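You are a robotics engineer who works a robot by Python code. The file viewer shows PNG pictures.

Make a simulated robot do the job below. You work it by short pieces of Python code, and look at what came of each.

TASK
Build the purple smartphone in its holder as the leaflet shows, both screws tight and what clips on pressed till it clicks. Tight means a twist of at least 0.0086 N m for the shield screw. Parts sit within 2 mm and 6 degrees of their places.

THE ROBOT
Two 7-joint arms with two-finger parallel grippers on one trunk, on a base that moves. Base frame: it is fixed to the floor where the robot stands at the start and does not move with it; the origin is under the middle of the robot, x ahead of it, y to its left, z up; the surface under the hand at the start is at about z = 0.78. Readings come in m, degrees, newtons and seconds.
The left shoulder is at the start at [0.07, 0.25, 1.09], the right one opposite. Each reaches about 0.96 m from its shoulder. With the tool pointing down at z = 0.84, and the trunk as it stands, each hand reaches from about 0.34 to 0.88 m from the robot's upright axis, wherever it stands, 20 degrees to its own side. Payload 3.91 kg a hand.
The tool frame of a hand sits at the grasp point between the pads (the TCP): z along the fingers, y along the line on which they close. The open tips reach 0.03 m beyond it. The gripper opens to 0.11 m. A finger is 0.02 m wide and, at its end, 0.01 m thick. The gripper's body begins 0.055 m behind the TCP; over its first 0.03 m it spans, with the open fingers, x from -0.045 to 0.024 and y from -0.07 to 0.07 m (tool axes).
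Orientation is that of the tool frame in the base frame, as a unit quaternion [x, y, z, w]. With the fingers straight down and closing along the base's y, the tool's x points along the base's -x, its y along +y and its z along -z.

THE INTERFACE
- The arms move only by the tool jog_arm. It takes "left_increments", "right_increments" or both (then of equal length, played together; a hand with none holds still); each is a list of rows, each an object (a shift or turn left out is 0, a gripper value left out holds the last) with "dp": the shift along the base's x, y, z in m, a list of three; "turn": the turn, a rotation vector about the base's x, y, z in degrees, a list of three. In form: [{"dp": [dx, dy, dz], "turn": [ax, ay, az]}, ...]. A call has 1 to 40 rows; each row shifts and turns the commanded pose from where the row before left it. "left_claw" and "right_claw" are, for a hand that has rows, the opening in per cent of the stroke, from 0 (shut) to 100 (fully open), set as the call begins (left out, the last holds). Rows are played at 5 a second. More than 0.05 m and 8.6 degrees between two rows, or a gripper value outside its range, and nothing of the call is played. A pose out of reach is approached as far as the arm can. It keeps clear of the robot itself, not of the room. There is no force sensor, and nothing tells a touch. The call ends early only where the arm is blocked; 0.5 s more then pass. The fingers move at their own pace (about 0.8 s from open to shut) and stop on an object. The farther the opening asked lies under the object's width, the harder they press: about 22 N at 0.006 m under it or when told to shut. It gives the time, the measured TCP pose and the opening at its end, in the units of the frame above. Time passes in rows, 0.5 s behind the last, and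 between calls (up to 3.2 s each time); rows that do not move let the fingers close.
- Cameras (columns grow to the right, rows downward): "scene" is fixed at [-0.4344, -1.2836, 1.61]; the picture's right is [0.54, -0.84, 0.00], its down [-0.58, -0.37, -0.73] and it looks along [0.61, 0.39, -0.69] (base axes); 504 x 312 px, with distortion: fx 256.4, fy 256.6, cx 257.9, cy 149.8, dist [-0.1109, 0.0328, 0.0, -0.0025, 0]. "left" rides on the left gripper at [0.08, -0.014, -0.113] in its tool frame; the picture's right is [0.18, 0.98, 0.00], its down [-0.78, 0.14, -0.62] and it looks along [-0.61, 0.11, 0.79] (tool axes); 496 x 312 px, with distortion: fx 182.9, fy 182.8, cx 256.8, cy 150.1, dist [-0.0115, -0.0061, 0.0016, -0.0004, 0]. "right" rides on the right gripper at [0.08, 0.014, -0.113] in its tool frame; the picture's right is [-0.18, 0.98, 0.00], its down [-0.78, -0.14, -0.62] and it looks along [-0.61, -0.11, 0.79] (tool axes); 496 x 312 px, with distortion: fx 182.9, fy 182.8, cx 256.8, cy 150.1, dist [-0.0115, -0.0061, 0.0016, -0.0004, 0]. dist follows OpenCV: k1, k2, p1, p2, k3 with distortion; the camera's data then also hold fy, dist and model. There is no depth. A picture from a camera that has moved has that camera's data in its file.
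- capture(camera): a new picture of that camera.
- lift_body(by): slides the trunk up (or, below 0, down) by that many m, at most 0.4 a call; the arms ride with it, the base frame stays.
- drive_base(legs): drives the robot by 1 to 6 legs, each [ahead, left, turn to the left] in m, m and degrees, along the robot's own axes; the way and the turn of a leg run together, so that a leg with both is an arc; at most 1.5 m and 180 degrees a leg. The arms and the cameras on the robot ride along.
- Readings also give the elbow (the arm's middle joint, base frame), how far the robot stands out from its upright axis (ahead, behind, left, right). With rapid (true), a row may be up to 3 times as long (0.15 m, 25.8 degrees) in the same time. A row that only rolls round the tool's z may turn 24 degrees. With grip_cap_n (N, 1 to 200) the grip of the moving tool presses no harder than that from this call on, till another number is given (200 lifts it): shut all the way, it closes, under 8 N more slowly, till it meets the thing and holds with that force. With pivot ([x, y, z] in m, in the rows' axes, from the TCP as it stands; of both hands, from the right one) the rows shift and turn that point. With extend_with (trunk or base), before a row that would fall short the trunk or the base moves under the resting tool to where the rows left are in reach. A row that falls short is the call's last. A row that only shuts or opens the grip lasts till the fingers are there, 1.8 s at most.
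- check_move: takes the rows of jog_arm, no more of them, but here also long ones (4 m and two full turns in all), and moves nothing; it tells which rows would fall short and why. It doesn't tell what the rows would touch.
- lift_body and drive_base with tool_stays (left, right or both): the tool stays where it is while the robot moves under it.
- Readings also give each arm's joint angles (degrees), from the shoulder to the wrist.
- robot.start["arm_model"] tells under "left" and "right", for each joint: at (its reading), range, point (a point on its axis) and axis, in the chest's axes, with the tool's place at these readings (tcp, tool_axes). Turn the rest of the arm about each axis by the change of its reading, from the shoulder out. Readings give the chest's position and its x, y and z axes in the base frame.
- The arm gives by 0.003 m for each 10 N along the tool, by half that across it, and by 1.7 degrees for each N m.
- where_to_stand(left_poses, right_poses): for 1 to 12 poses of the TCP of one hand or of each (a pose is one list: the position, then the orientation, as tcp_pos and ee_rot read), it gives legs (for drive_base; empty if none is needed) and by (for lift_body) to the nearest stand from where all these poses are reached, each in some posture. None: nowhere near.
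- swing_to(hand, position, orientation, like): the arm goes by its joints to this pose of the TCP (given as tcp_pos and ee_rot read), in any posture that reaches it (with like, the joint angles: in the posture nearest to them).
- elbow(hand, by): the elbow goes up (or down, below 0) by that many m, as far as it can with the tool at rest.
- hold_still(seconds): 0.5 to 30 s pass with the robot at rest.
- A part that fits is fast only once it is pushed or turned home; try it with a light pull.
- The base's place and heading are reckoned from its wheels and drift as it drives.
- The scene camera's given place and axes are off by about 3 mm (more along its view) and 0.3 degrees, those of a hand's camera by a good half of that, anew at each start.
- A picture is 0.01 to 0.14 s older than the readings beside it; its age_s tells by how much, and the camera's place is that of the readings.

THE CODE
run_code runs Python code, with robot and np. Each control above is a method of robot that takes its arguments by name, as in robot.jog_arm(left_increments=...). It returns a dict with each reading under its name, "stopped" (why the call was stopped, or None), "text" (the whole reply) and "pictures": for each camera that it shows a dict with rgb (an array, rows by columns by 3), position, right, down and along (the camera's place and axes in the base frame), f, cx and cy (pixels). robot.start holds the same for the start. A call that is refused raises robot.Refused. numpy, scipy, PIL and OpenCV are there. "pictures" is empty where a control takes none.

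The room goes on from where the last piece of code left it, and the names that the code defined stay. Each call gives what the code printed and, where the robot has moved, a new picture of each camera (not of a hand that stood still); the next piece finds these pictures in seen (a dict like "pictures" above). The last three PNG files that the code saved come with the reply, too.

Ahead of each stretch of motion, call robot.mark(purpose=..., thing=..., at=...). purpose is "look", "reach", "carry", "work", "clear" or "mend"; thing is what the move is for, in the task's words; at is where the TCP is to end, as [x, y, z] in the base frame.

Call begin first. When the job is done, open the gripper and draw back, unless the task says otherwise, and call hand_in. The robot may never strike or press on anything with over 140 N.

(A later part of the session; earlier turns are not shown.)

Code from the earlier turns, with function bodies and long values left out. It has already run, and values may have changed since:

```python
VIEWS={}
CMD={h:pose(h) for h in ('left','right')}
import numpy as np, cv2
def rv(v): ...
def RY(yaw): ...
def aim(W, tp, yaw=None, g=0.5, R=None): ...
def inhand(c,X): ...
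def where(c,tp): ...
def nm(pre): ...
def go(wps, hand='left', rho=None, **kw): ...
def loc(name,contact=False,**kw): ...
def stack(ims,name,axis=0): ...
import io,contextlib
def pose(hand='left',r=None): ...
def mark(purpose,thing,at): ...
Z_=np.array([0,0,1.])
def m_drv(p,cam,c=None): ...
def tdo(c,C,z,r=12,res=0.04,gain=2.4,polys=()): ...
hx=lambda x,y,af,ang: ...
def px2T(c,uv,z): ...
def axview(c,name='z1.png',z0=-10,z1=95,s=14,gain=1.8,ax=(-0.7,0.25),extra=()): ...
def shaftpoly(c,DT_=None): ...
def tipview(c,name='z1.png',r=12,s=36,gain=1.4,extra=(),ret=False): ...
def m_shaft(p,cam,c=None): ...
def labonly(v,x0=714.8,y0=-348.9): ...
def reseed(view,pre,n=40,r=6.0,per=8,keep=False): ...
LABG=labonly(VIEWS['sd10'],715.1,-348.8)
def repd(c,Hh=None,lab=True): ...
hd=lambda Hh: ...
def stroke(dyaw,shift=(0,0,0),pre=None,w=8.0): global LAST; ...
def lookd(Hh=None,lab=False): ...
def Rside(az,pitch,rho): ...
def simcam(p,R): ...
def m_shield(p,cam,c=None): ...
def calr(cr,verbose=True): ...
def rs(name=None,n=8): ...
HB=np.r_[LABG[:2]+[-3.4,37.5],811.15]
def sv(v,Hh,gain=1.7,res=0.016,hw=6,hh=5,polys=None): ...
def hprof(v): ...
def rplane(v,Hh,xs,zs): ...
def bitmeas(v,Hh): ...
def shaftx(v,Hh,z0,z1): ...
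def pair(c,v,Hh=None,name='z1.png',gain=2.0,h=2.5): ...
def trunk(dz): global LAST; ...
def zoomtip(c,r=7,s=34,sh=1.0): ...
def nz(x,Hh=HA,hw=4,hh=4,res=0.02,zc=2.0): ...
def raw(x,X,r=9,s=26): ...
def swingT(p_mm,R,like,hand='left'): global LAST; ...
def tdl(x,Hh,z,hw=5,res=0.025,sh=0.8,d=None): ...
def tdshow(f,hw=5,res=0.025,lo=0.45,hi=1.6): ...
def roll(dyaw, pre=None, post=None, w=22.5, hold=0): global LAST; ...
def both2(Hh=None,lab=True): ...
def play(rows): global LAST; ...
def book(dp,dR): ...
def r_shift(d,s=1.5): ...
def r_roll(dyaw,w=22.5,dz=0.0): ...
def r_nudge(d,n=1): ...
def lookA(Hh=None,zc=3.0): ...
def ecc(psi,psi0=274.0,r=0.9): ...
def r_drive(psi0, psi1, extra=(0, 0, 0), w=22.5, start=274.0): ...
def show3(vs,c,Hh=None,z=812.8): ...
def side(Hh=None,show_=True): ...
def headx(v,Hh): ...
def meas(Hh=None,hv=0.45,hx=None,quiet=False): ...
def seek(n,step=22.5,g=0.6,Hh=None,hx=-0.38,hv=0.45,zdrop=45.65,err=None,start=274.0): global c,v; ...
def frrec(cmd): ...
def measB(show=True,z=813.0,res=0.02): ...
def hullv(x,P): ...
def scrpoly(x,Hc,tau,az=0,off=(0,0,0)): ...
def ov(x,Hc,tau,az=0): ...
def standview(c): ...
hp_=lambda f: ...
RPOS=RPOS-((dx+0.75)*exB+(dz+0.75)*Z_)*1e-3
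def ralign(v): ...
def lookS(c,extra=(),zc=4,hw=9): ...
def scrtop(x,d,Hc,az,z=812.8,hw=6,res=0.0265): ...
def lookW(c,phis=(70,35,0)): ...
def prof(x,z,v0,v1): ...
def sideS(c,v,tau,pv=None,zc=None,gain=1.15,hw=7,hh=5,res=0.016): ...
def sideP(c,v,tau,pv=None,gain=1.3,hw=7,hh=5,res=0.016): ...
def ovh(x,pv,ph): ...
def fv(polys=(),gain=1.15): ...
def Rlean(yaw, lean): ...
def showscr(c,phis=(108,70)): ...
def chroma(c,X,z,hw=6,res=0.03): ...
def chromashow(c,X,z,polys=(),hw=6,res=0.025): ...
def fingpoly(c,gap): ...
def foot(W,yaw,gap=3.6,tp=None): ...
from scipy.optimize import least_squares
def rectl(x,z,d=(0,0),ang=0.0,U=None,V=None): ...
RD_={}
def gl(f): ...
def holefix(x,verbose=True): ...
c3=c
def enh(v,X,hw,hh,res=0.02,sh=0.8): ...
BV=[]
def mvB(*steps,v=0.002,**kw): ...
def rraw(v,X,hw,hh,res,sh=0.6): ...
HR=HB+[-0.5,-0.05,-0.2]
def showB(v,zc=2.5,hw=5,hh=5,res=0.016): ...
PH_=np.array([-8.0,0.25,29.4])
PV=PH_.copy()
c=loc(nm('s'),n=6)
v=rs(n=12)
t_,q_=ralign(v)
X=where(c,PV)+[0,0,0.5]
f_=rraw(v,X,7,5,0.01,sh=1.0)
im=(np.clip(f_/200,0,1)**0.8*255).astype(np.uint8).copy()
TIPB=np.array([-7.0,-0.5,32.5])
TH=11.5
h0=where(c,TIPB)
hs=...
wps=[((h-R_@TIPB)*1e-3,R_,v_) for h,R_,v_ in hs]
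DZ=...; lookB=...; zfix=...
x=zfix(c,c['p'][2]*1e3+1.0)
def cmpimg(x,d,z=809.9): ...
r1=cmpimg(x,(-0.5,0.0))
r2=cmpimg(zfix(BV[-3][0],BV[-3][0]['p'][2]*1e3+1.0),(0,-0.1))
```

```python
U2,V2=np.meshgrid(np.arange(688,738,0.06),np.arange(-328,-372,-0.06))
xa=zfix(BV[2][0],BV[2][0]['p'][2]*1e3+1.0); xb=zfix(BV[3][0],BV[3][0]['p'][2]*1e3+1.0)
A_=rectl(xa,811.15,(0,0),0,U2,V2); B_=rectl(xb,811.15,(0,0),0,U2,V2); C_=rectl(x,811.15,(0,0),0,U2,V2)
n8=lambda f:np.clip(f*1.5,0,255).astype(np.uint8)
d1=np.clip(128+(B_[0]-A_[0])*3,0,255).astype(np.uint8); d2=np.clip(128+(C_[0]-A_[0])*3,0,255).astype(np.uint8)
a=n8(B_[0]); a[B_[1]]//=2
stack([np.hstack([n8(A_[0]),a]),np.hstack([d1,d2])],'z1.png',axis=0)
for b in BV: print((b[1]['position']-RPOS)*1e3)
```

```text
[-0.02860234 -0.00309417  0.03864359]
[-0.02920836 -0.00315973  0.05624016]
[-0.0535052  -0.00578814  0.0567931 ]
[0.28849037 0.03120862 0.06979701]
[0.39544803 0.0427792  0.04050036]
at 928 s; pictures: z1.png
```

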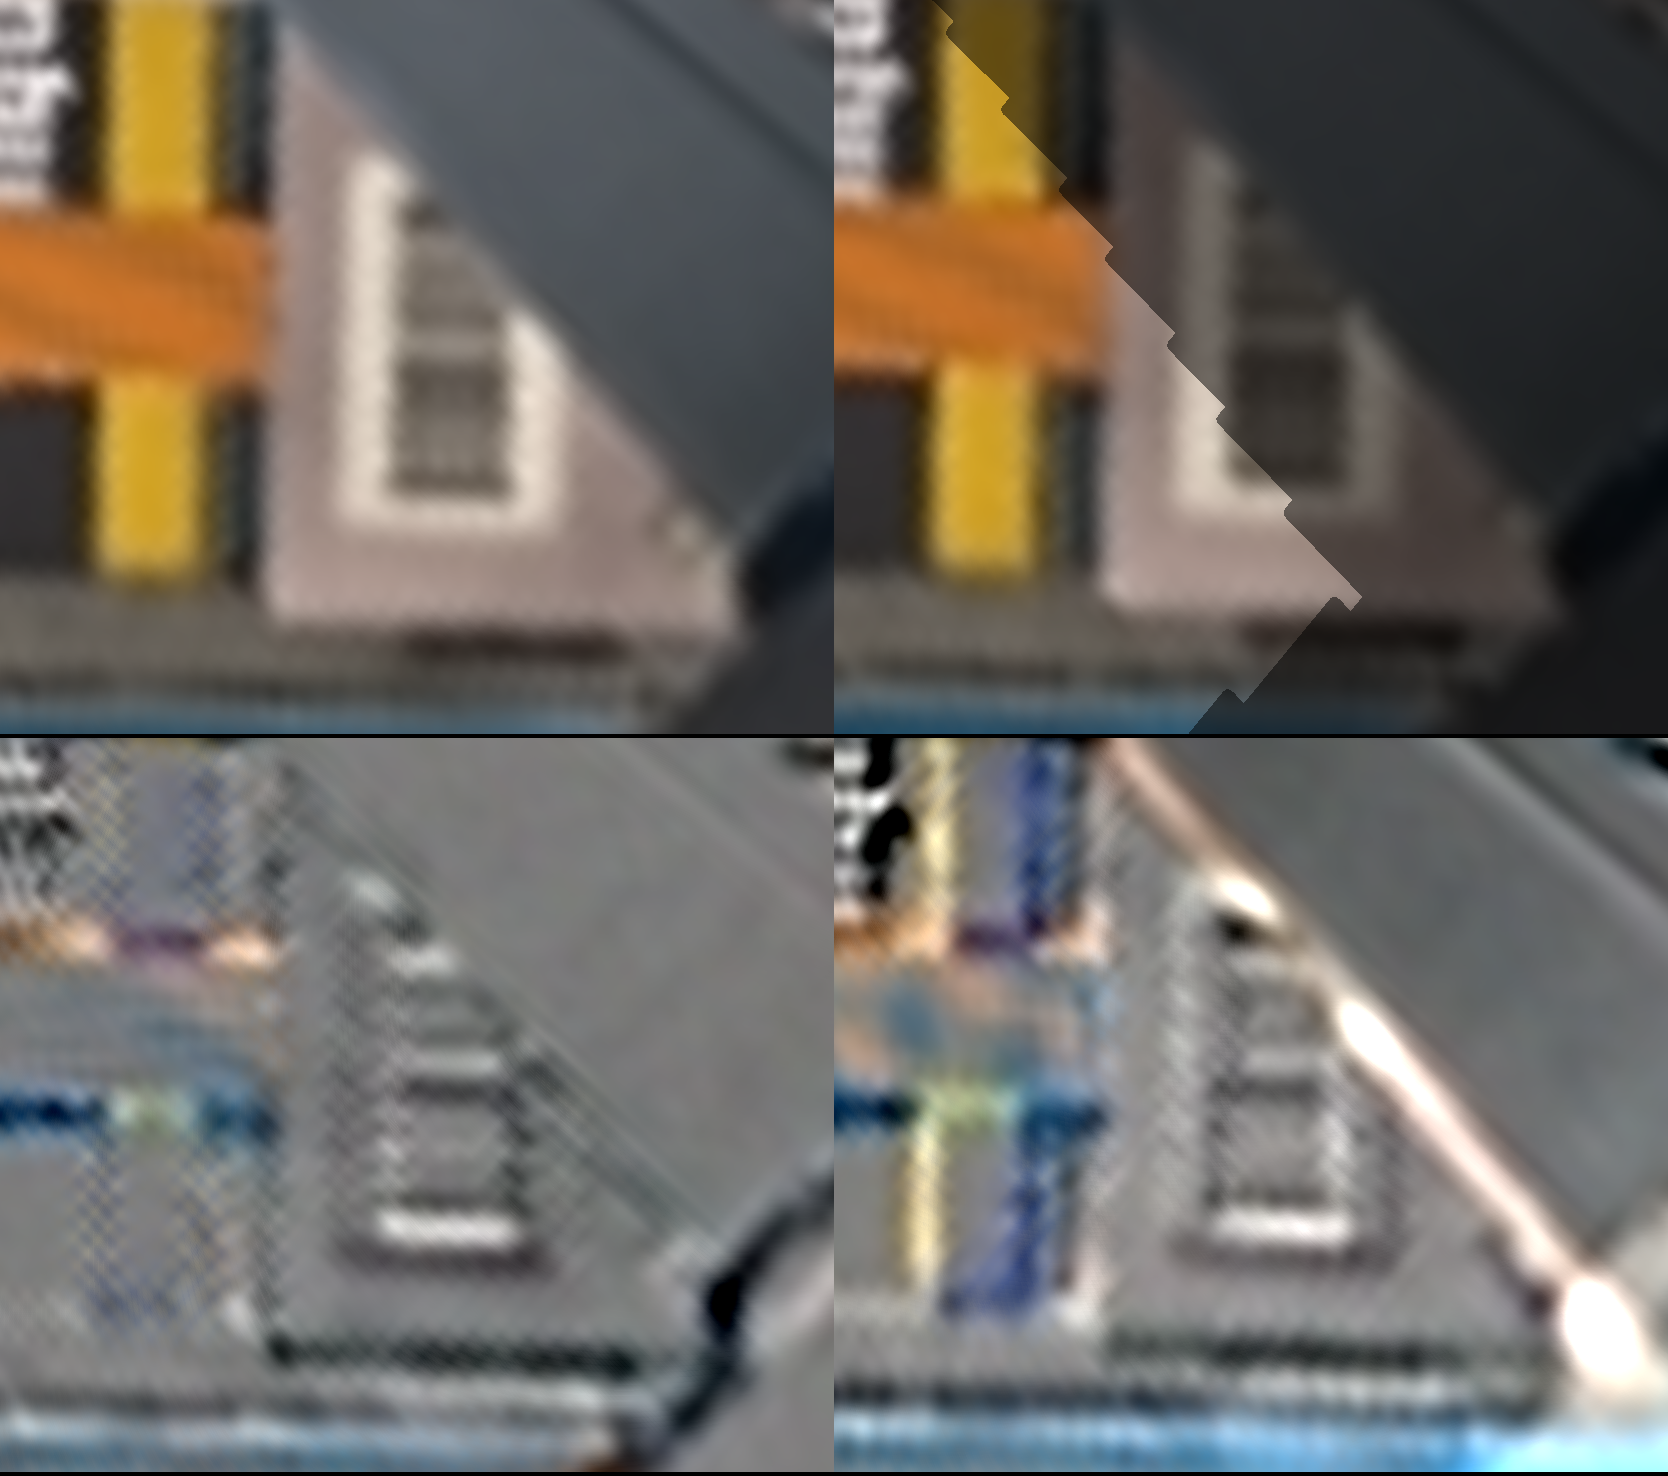

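```python
U3,V3=np.meshgrid(np.arange(585,760,0.2),np.arange(-215,-440,-0.2))
def shift_of(xa,xb,u0,u1,v0,v1,z):
    U,V=np.meshgrid(np.arange(u0,u1,0.125),np.arange(v1,v0,-0.125)); fa,ma=rectl(xa,z,(0,0),0,U,V); T=gl(fa)
    def res_(d):
        f_,m=rectl(xb,z,d,0,U,V); g=gl(f_); w=(~ma).astype(float); A=np.stack([T,np.ones_like(T),U-U.mean(),V-V.mean()],-1).reshape(-1,4)*w.reshape(-1,1); y=(g*w).ravel(); co=np.linalg.lstsq(A,y,rcond=None)[0]; return (A@co-y)/np.std(g)/np.sqrt(w.sum())
    s_=least_squares(res_,[0.1,0.1],x_scale=0.2,jac=lambda d:np.stack([(res_(d+e_)-res_(d-e_))/0.2 for e_ in (np.array([.1,0]),np.array([0,.1]))],1),max_nfev=12); return s_.x.round(2),round(float(np.linalg.norm(s_.fun)),2)
for n_,b in dict(ped=(684,704,-268,-225,793),rails=(600,660,-436,-392,795.9),spk=(602,620,-356,-312,811),sock=(600,622,-312,-298,809.5),bar=(635,655,-318,-305,809.9),li=(670,682,-317.5,-308,809.9),yelS=(692,701,-365,-352,809.9),lab=(704,714,-367,-354,811.15),flexO=(660,690,-353,-338,810.5),rimN=(640,690,-302,-292,809.7),peg=(640,680,-262,-200,793)).items():
    print(n_,shift_of(xa,xb,*b))
va,vb=BV[2][1],BV[3][1]
for n_,(x0,x1,y0,y1) in dict(post1=(375,412,22,48),post2=(430,480,28,60),rail=(368,440,110,160),label=(303,322,18,42),flex=(303,330,45,90),holder=(325,365,5,140),wall=(250,285,5,70)).items():
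    A=va['f32'][y0:y1,x0:x1].mean(2); B=vb['f32'][y0:y1,x0:x1].mean(2); A=cv2.GaussianBlur(A,(0,0),0.8); B=cv2.GaussianBlur(B,(0,0),0.8); gy,gx=np.gradient((A+B)/2)
    co=np.linalg.lstsq(np.c_[gx.ravel(),gy.ravel(),A.ravel(),np.ones(A.size)],(A-B).ravel(),rcond=None)[0]; print(n_,co[:2].round(2))
```

```text
ped (array([0.53, 1.17]), 0.17)
rails (array([0.32, 1.12]), 0.07)
spk (array([0.02, 0.29]), 0.14)
sock (array([-0.3 ,  0.02]), 0.28)
bar (array([-0.16,  0.05]), 0.04)
li (array([-0.13,  0.16]), 0.21)
yelS (array([0.03, 0.37]), 0.08)
lab (array([0.18, 0.72]), 0.14)
flexO (array([-0.09,  0.51]), 0.19)
rimN (array([-1.11,  0.63]), 0.05)
peg (array([0.7 , 1.12]), 0.01)
post1 [-0.03 -0.07]
post2 [-0.06 -0.08]
rail [-0.01 -0.02]
label [0.26 0.45]
flex [0.38 0.76]
holder [0.36 0.64]
wall [0.4  0.61]
at 928 s; pictures: none, as the robot has not moved
```

```python
holefix_b=holefix
pre=[c3]+[b[0] for b in BV[:3]]; pd_=[holefix_b(x_,False) for x_ in pre]; print(np.round(pd_,2))
PATCH2={'lab':(702.8,718,-367.5,-349,811.15),'spk':(603,619,-356,-313,811.8),'jack':(600,628,-368,-352,810),'sock':(602,622,-314,-299,810),'flexO':(655,690,-353.5,-337.5,810.5),'rimN':(630,680,-301,-292.5,809.5)}
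PREF2={}
for n_,(a,b,c0,d0,z) in PATCH2.items():
    U,V=np.meshgrid(np.arange(a,b,0.16),np.arange(d0,c0,-0.16)); L_s=[rectl(x_,z,d_,0,U,V) for x_,d_ in zip(pre,pd_)]
    W_=np.ones_like(U,bool)
    if n_=='lab': W_=((U-702.8)*1.08+(V+349)<3.5)
    PREF2[n_]=(U,V,z,np.mean([gl(i[0]) for i in L_s],0),W_)
def holefix(x,verbose=True):
    A=[];y=[]
    for n_,(U,V,z,T,W_) in PREF2.items():
        w=W_.astype(float); w[:3]=0; w[-3:]=0; w[:,:3]=0; w[:,-3:]=0; B=np.stack([T,np.ones_like(T),U-U.mean(),V-V.mean()],-1).reshape(-1,4)*w.reshape(-1,1); Q,_=np.linalg.qr(B)
        def res_(d):
            g=gl(rectl(x,z,d,0,U,V)[0]); yy=(g*w).ravel(); return (Q@(Q.T@yy)-yy)/np.std(g[w>0])/np.sqrt(w.sum())
        s_=least_squares(res_,[0.05,0.05],x_scale=0.2,jac=lambda d:np.stack([(res_(d+e_)-res_(d-e_))/0.2 for e_ in (np.array([.1,0]),np.array([0,.1]))],1),max_nfev=10)
        pu,pv_=(U*w).sum()/w.sum()-HB[0],(V*w).sum()/w.sum()-HB[1]; wu,wv={'lab':(2,2),'flexO':(0,0.7),'rimN':(0,0.5)}.get(n_,(1,1))
        if verbose: print('  ',n_,s_.x.round(2),'res %.2f'%np.linalg.norm(s_.fun))
        A+=[np.array([1,0,-pv_,pu])*wu,np.array([0,1,pu,pv_])*wv]; y+=[s_.x[0]*wu,s_.x[1]*wv]
    co=np.linalg.lstsq(np.array(A,float),np.array(y),rcond=None)[0]
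    if verbose: print('   hole shift',co[:2].round(2),'ang %.2f scale %.4f'%(np.degrees(co[2]),co[3]))
    return co[:2]
for x_ in (BV[2][0],BV[3][0],BV[4][0]):
    for dz in (0,1.0):
        xx=zfix(x_,x_['p'][2]*1e3+dz); d_=holefix(xx,dz==0); print('dz',dz,'hole in hand',inhand(xx,HB+np.r_[d_,0]).round(2))
```

```text
[[-0.   -0.07]
 [-0.11 -0.16]
 [ 0.03 -0.06]
 [-0.06 -0.13]]
   lab [-0.01 -0.06] res 0.07
   spk [-0.03 -0.14] res 0.04
   jack [-0.02 -0.12] res 0.09
   sock [-0.03 -0.07] res 0.04
   flexO [-0.04 -0.1 ] res 0.11
   rimN [-0.01 -0.08] res 0.03
   hole shift [-0.03 -0.06] ang 0.03 scale 0.0001
dz 0 hole in hand [-7.2  -0.2  33.57]
dz 1.0 hole in hand [-7.8  -0.12 34.57]
   lab [0.14 0.69] res 0.10
   spk [0.   0.04] res 0.15
   jack [-0.   -0.03] res 0.33
   sock [-0.24 -0.  ] res 0.15
   flexO [-0.15  0.45] res 0.14
   rimN [-0.8   0.53] res 0.04
   hole shift [-0.19  0.72] ang 0.40 scale 0.0005
dz 0 hole in hand [-6.75  0.07 31.76]
dz 1.0 hole in hand [-7.34  0.16 32.76]
   lab [-0.15  0.93] res 0.17
   spk [-0.35  0.29] res 0.21
   jack [-0.21  0.32] res 0.38
   sock [-0.49 -0.06] res 0.24
   flexO [-0.41  0.5 ] res 0.18
   rimN [-1.22  0.72] res 0.14
   hole shift [-0.53  0.93] ang 0.43 scale -0.0004
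dz 0 hole in hand [-5.95 -1.26 35.83]
dz 1.0 hole in hand [-6.61 -1.16 36.98]
at 928 s; pictures: none, as the robot has not moved
```

```python
YB=-49.0
def mvT(*steps,tp=None,v=0.002,**kw):
    # steps: (dx,dy,dz,dlean) of the tool point tp, in the level axes of the hand
    tp=TIPB if tp is None else np.array(tp,float); p0,R0=CMD['left']; Rh=RY(YB); h=p0*1e3+R0@tp; wps=[]
    for s in steps:
        dl=s[3] if len(s)>3 else 0; R_=rv(Rh[:,1]*(-dl))@R0; wps.append(((h+Rh@[s[0],s[1],0]+Z_*s[2]-R_@tp)*1e-3,R_,v))
    go(wps,quiet=True,**kw)
R_=rv(RY(YB)[:,1]*(-3.8))@CMD['left'][1]; print('lean',np.degrees(np.arcsin(-R_[2,0])))
mvT((-0.4,-0.5,0.3,3.8),(-0.4,-0.5,-1.7,3.8),v=0.003)
e=lookB(zc=3.5)
```

```text
lean 15.005504962791742
tip-hole: x 0.49 y -0.77  height 3.01 | loc 2.01 reading 2.84 | toe over lip (loc) 0.67 off [ 0.04  0.14 -0.7 ] dh [-0.4  0.8] gap 0.0037 img x -0.91 lean 15.14 side -0.38
   reg [-0.49  0.04]
at 929 s; pictures: scene, left, z1.png
```

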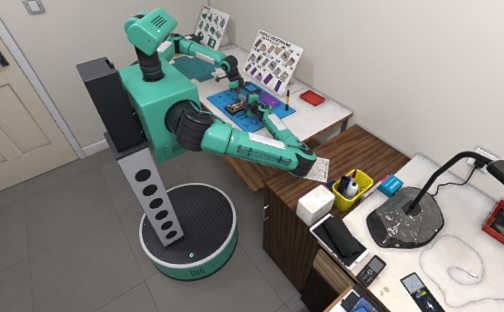

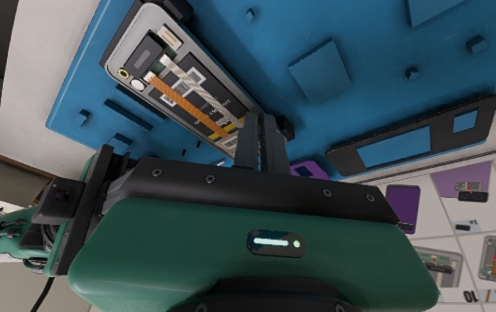

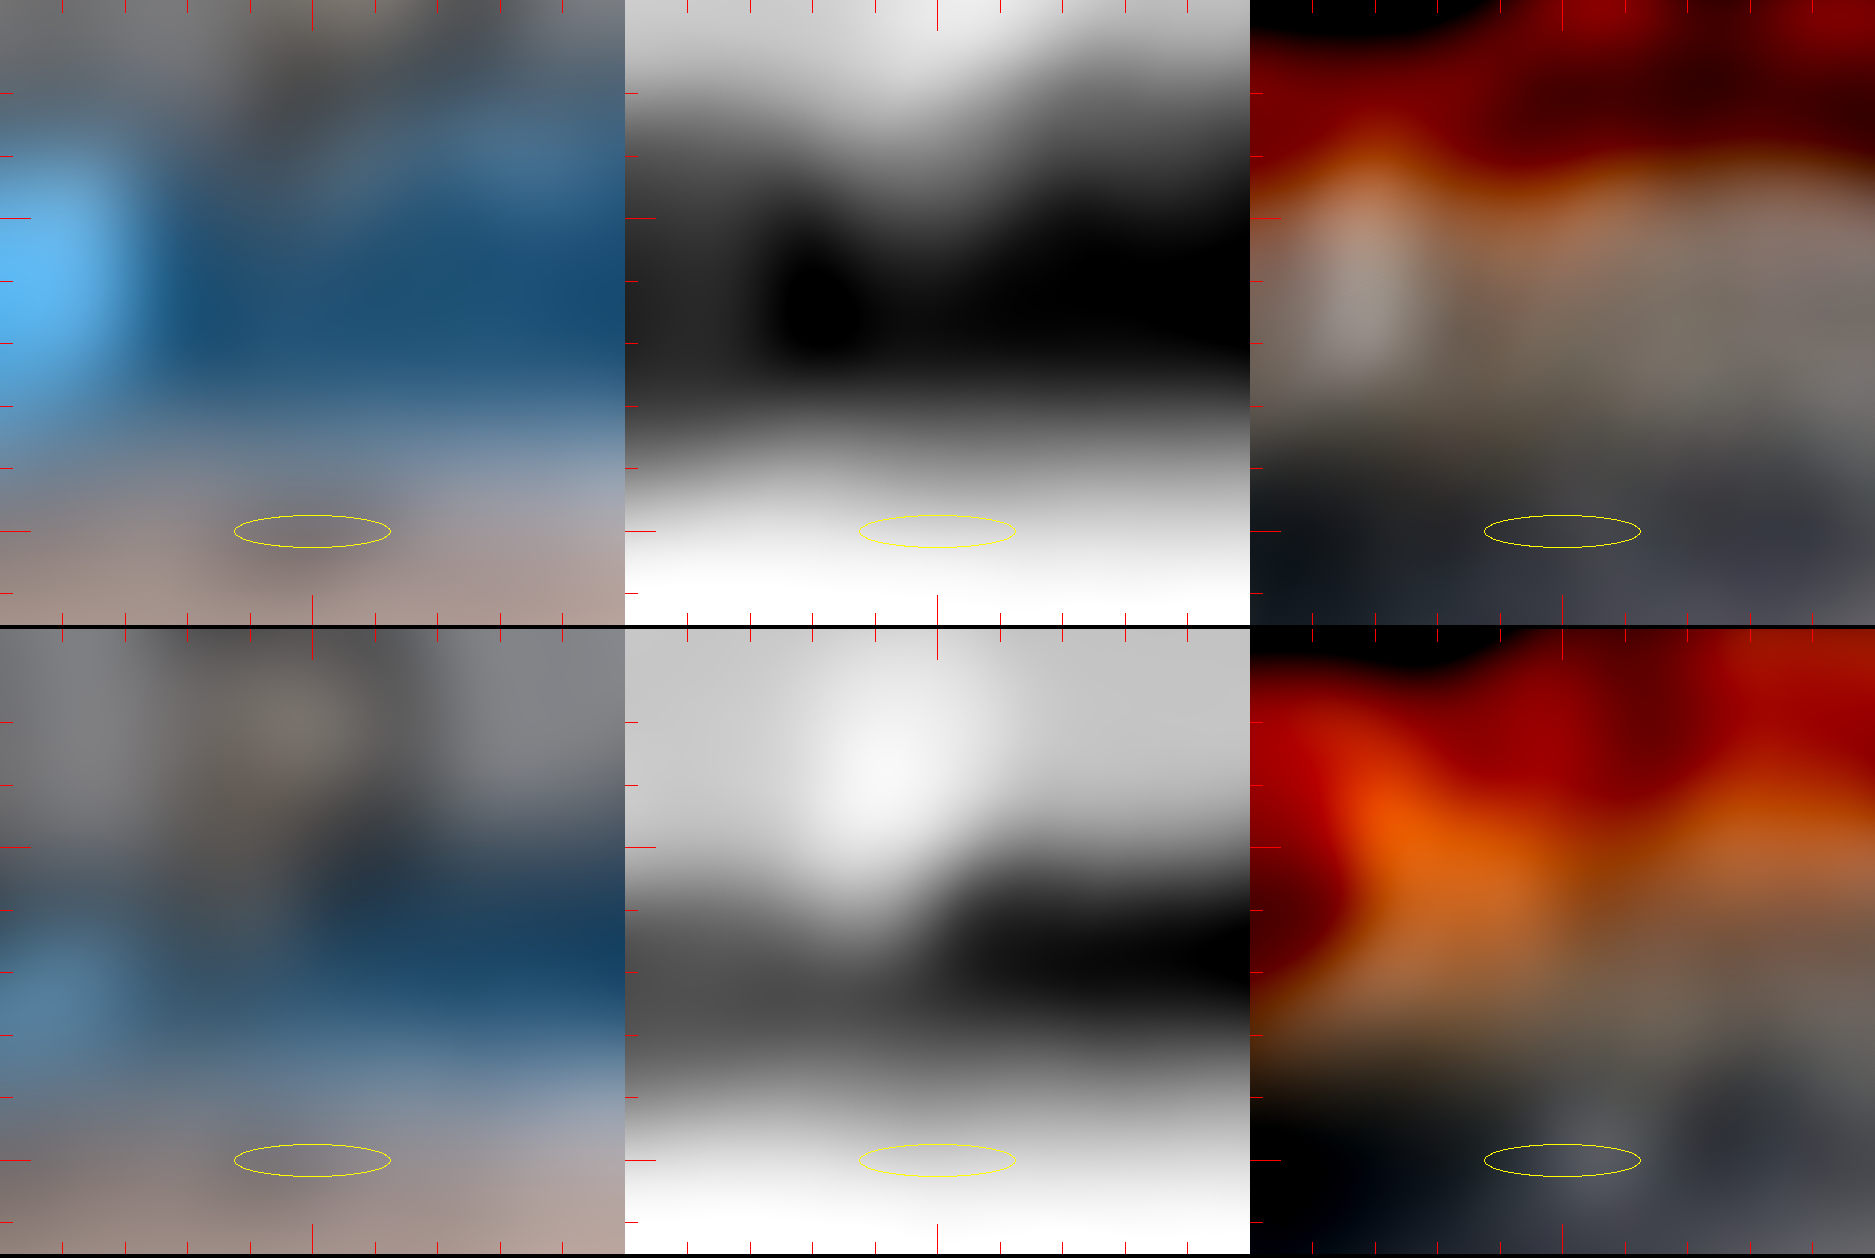

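```python
HR=HR+[-0.24,-0.02,0]
mvT((-0.3,0.3,-0.6),(-0.3,0.3,-2.3),v=0.002)
e=lookB(zc=2.5,contact=True)
```

```text
tip-hole: x 0.19 y 0.59  height 1.63 | loc 0.63 reading 0.57 | toe over lip (loc) -0.72 off [0.69 0.98 0.61] dh [-0.51  0.97] gap 0.0037 img x 0.38 lean 15.21 side -0.31
   reg [-0.25 -0.36]
at 930 s; pictures: scene, z1.png
```

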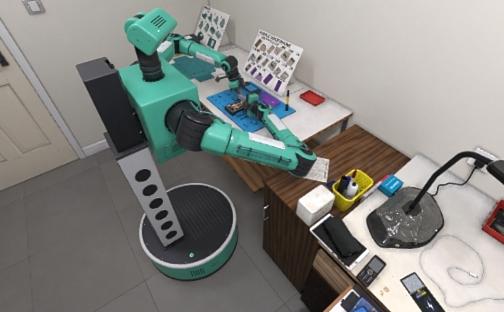

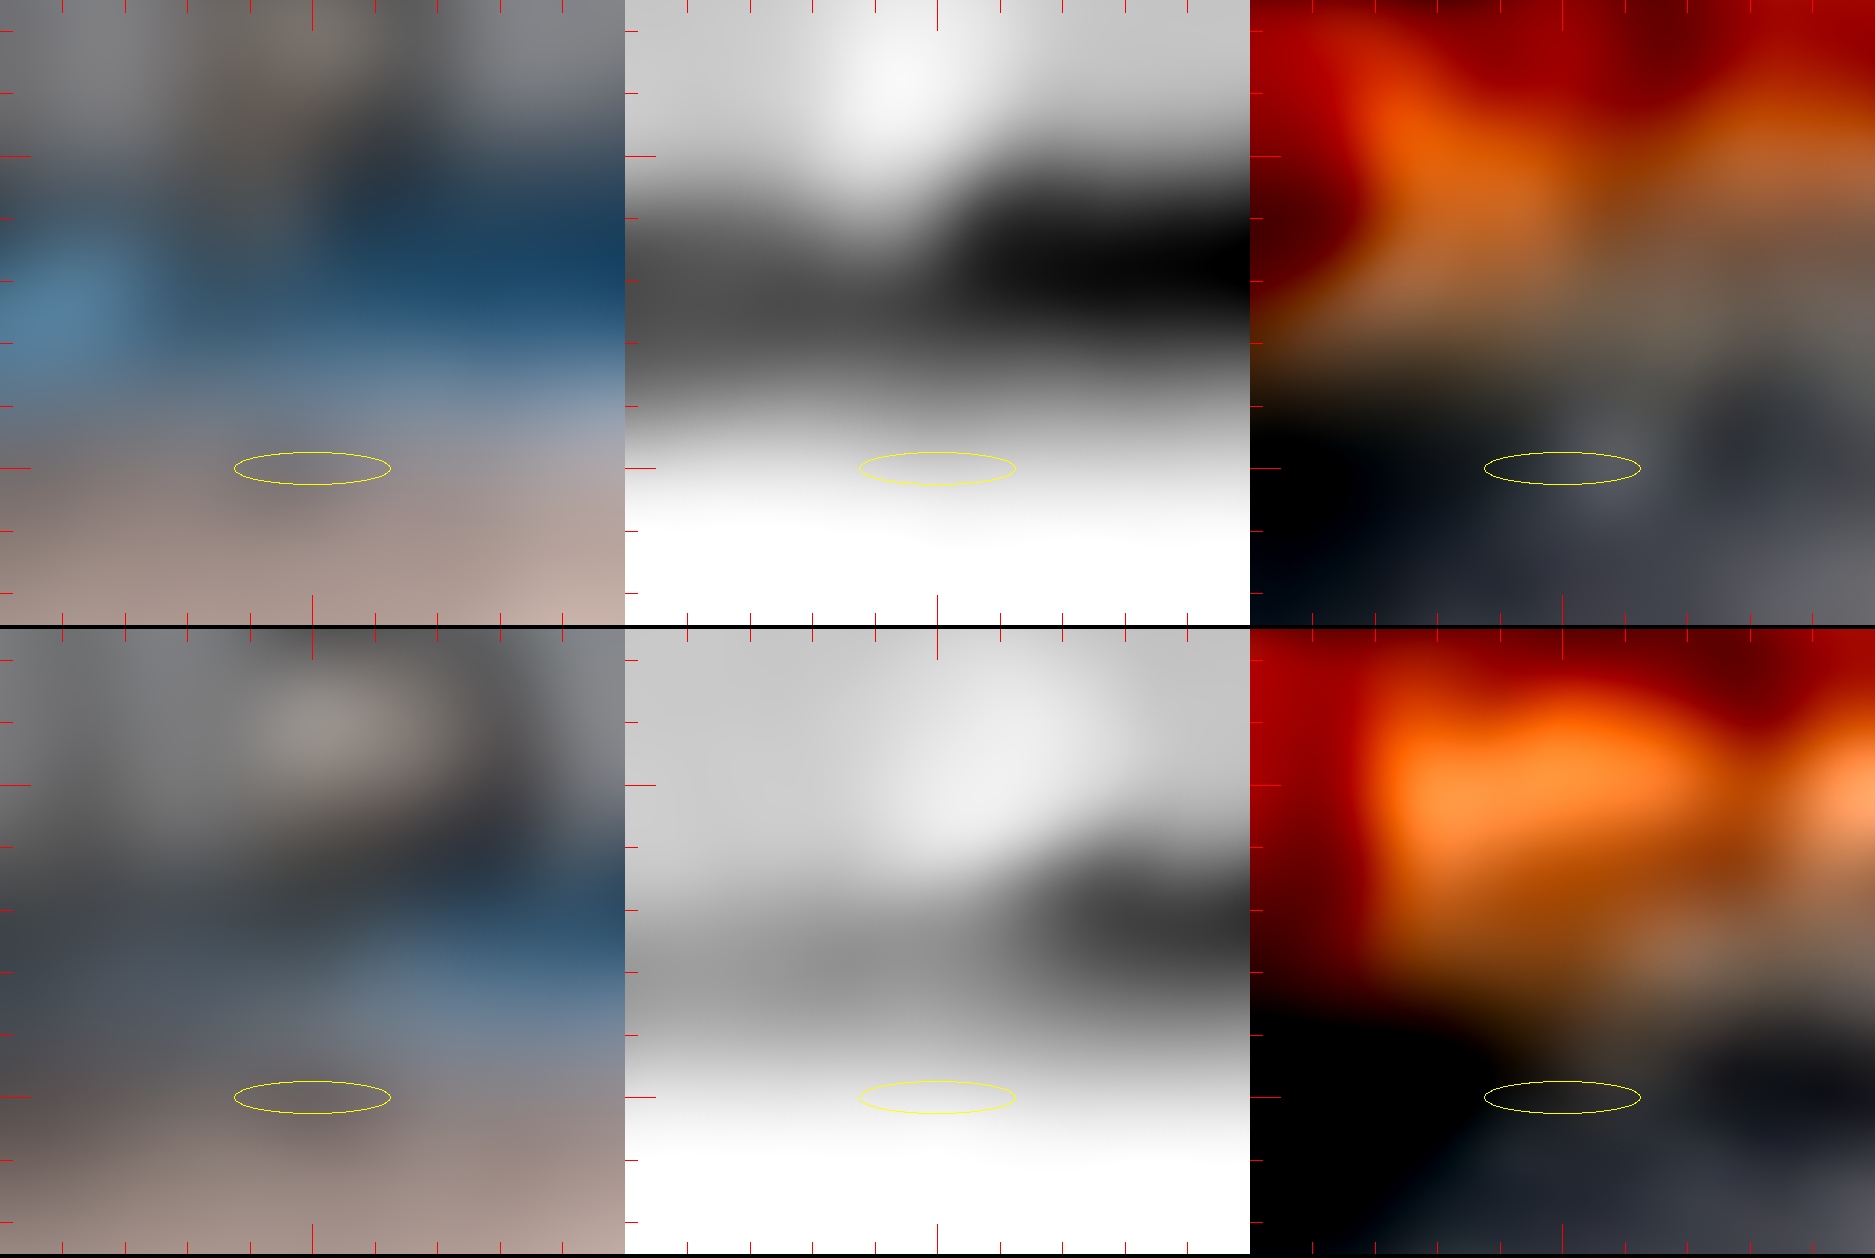

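```python
def rchk(a=-2,b=-1):
    va,vb=BV[a][1],BV[b][1]
    for n_,(x0,x1,y0,y1) in dict(post1=(375,412,22,48),rail=(368,440,110,160),label=(303,322,18,42),flex=(303,330,55,90),holder=(325,365,5,140),wall=(255,285,8,22)).items():
        A=va['f32'][y0:y1,x0:x1].mean(2); B=vb['f32'][y0:y1,x0:x1].mean(2); A=cv2.GaussianBlur(A,(0,0),0.8); B=cv2.GaussianBlur(B,(0,0),0.8); gy,gx=np.gradient((A+B)/2)
        co=np.linalg.lstsq(np.c_[gx.ravel(),gy.ravel(),A.ravel(),np.ones(A.size)],(A-B).ravel(),rcond=None)[0]; print(n_,'down %.2f west %.2f |'%(co[0]*.93-co[1]*.36,co[0]*.36+co[1]*.93),end=' ')
    print()
rchk()
mvT((0,0,-0.5),(-0.1,-0.45,-0.5),v=0.002)
e=lookB(zc=2.5,contact=True); rchk()
```

```text
post1 down 1.19 west -0.68 | rail down 0.66 west -0.03 | label down 0.73 west -0.58 | flex down 0.48 west -0.41 | holder down 0.56 west -0.43 | wall down 0.14 west -0.26 | 
tip-hole: x 0.33 y 0.39  height 1.51 | loc 0.51 reading 0.44 | toe over lip (loc) -0.83 off [0.8  1.43 1.01] dh [-0.45  1.09] gap 0.0037 img x 0.13 lean 15.15 side -0.36
   reg [-0.13 -0.39]
post1 down 0.31 west -0.24 | rail down 0.08 west -0.01 | label down 0.09 west -0.23 | flex down 0.06 west -0.22 | holder down 0.06 west -0.07 | wall down -0.01 west -0.02 |
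at 930 s; pictures: scene, z1.png
```

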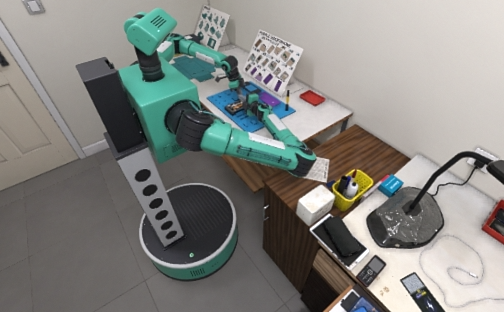

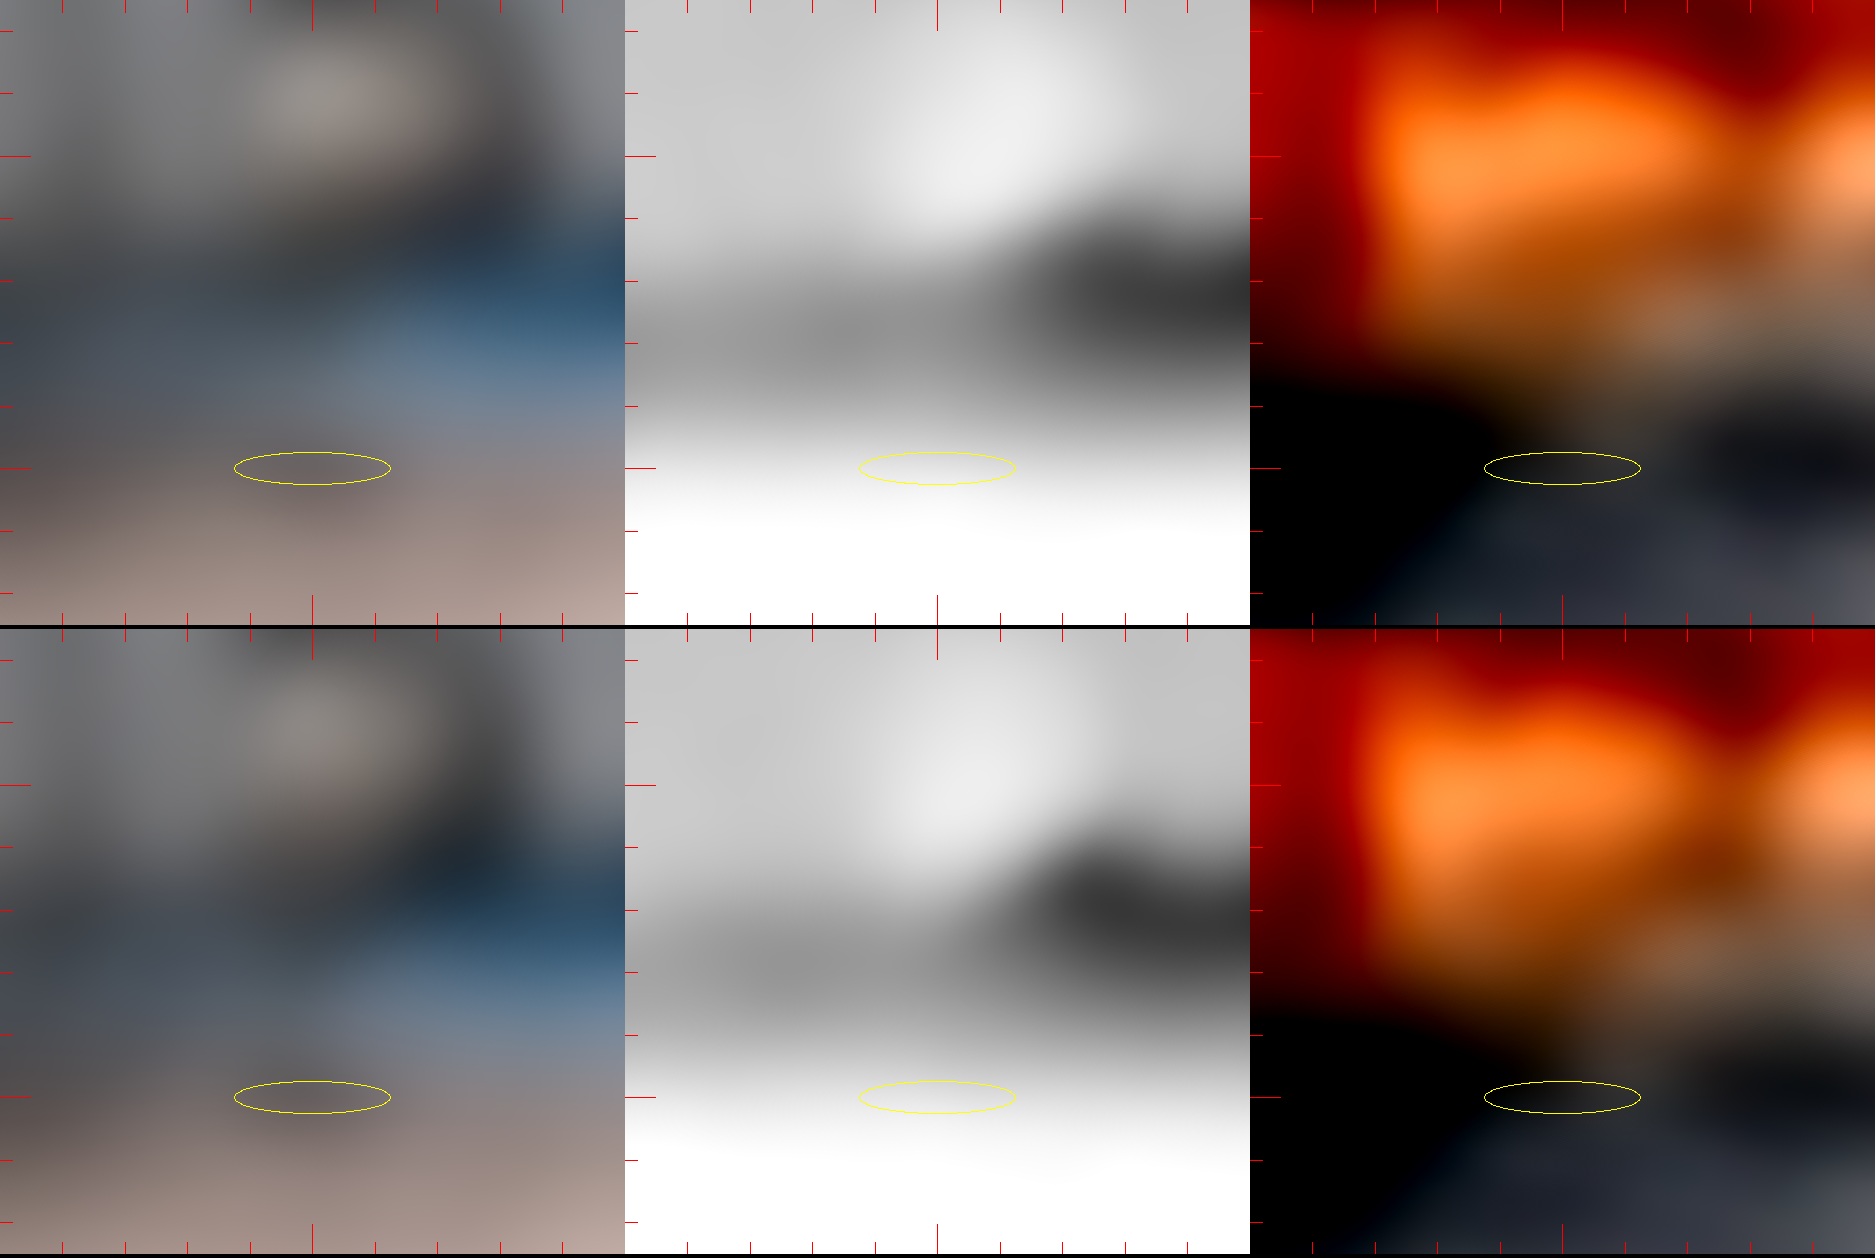

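```python
TOE=np.array([8.6,2.5,31.15])
mvT((-0.25,-0.3,0,-2.0),tp=TOE,v=0.002,wmax=1.0)
e=lookB(zc=2.0,contact=True)
```

```text
tip-hole: x 0.25 y 0.25  height 0.84 | loc -0.16 reading 0.86 | toe over lip (loc) -1.03 off [0.63 1.71 0.81] dh [-0.45  0.93] gap 0.004 img x 0.06 lean 13.40 side -0.43
   reg [-0.37 -0.04]
at 931 s; pictures: scene, z1.png
```

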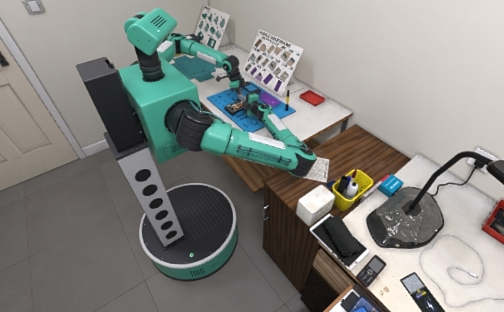

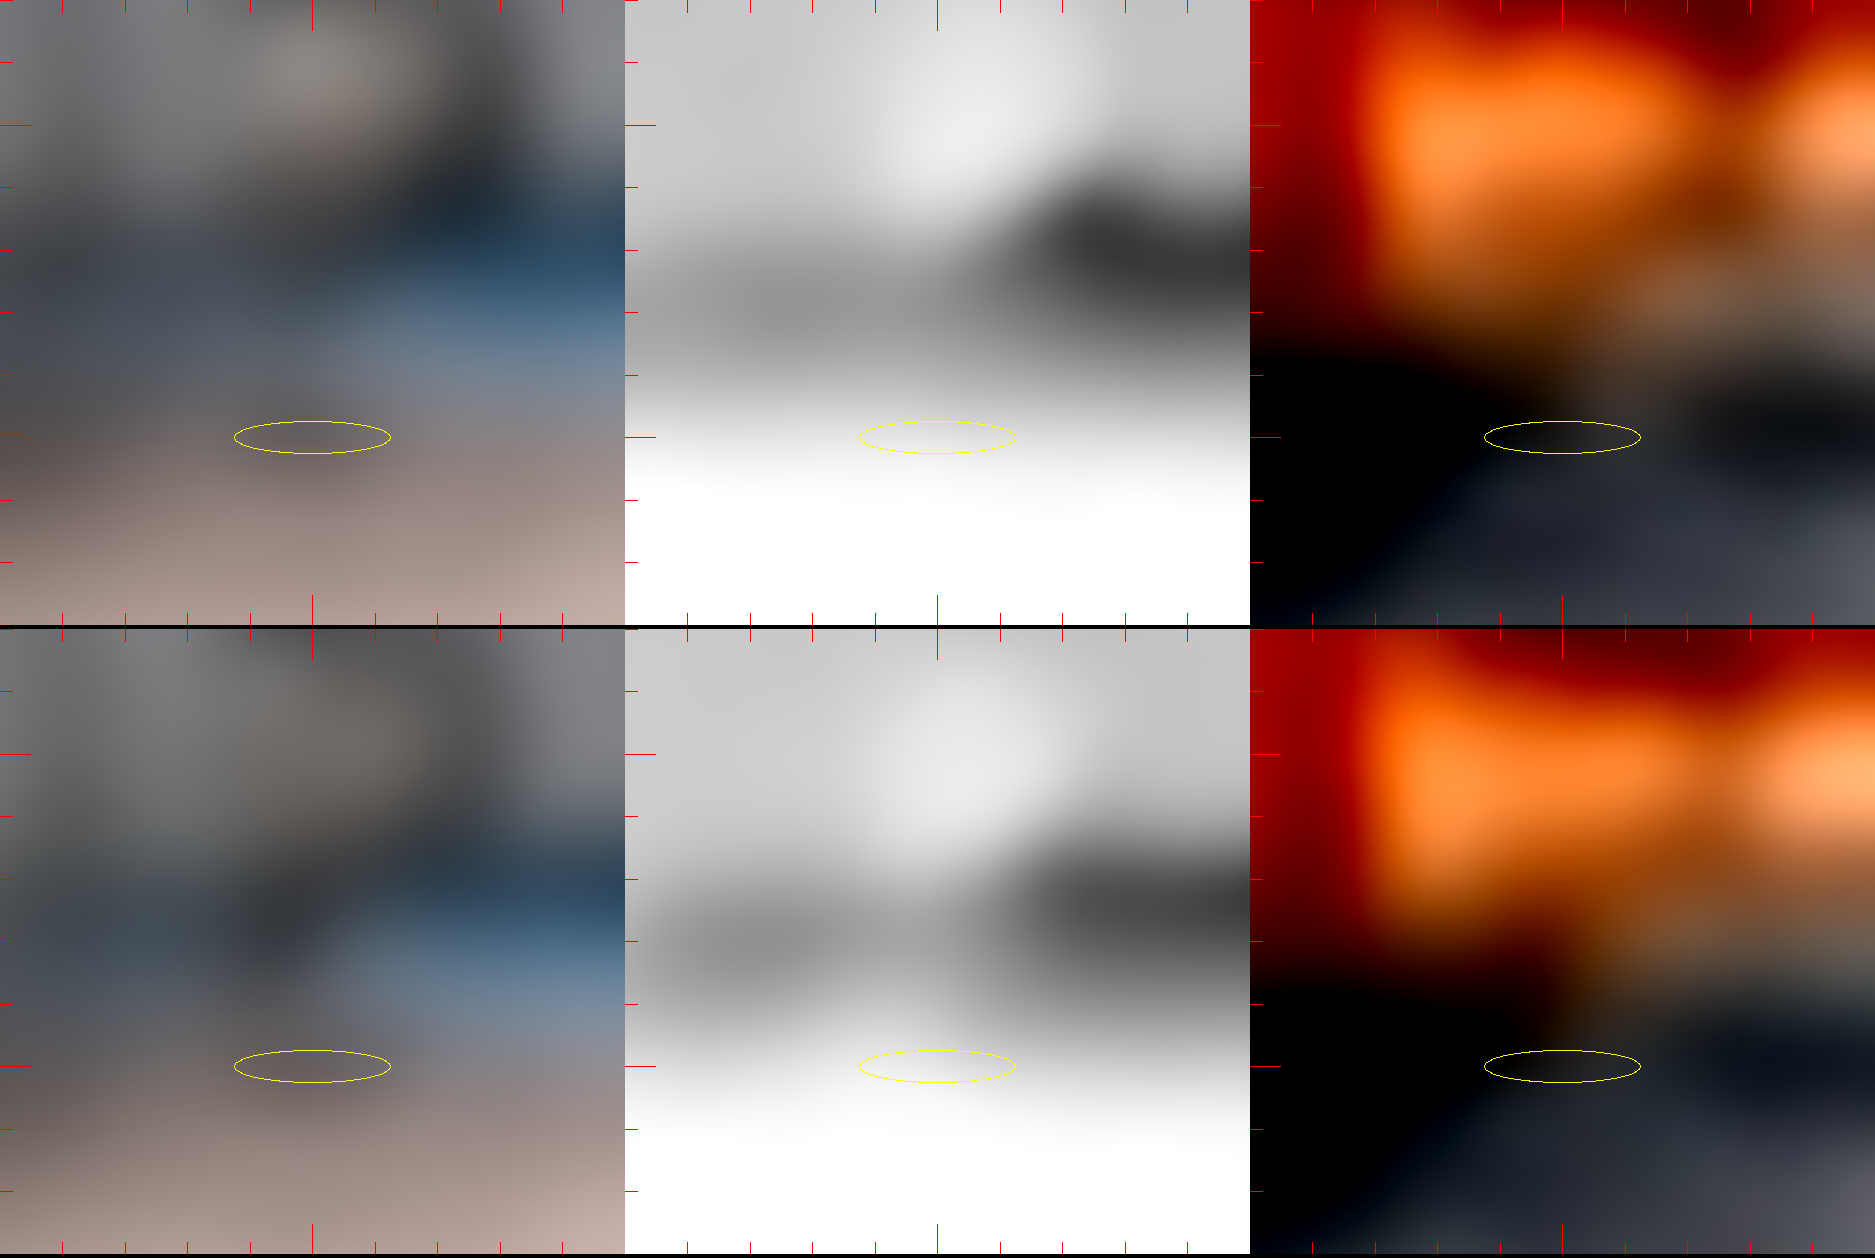

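```python
mvT((-0.5,-0.05,0,-1.0),tp=TOE,v=0.002,wmax=1.0)
e=lookB(zc=2.0,contact=True)
```

```text
tip-hole: x 0.24 y -0.70  height 1.20 | loc 0.20 reading 1.39 | toe over lip (loc) -0.33 off [-0.09  1.15  1.48] dh [0.01 0.74] gap 0.004 img x -0.71 lean 12.25 side 0.09
   reg [-0.3  -0.12]
at 931 s; pictures: scene, z1.png
```

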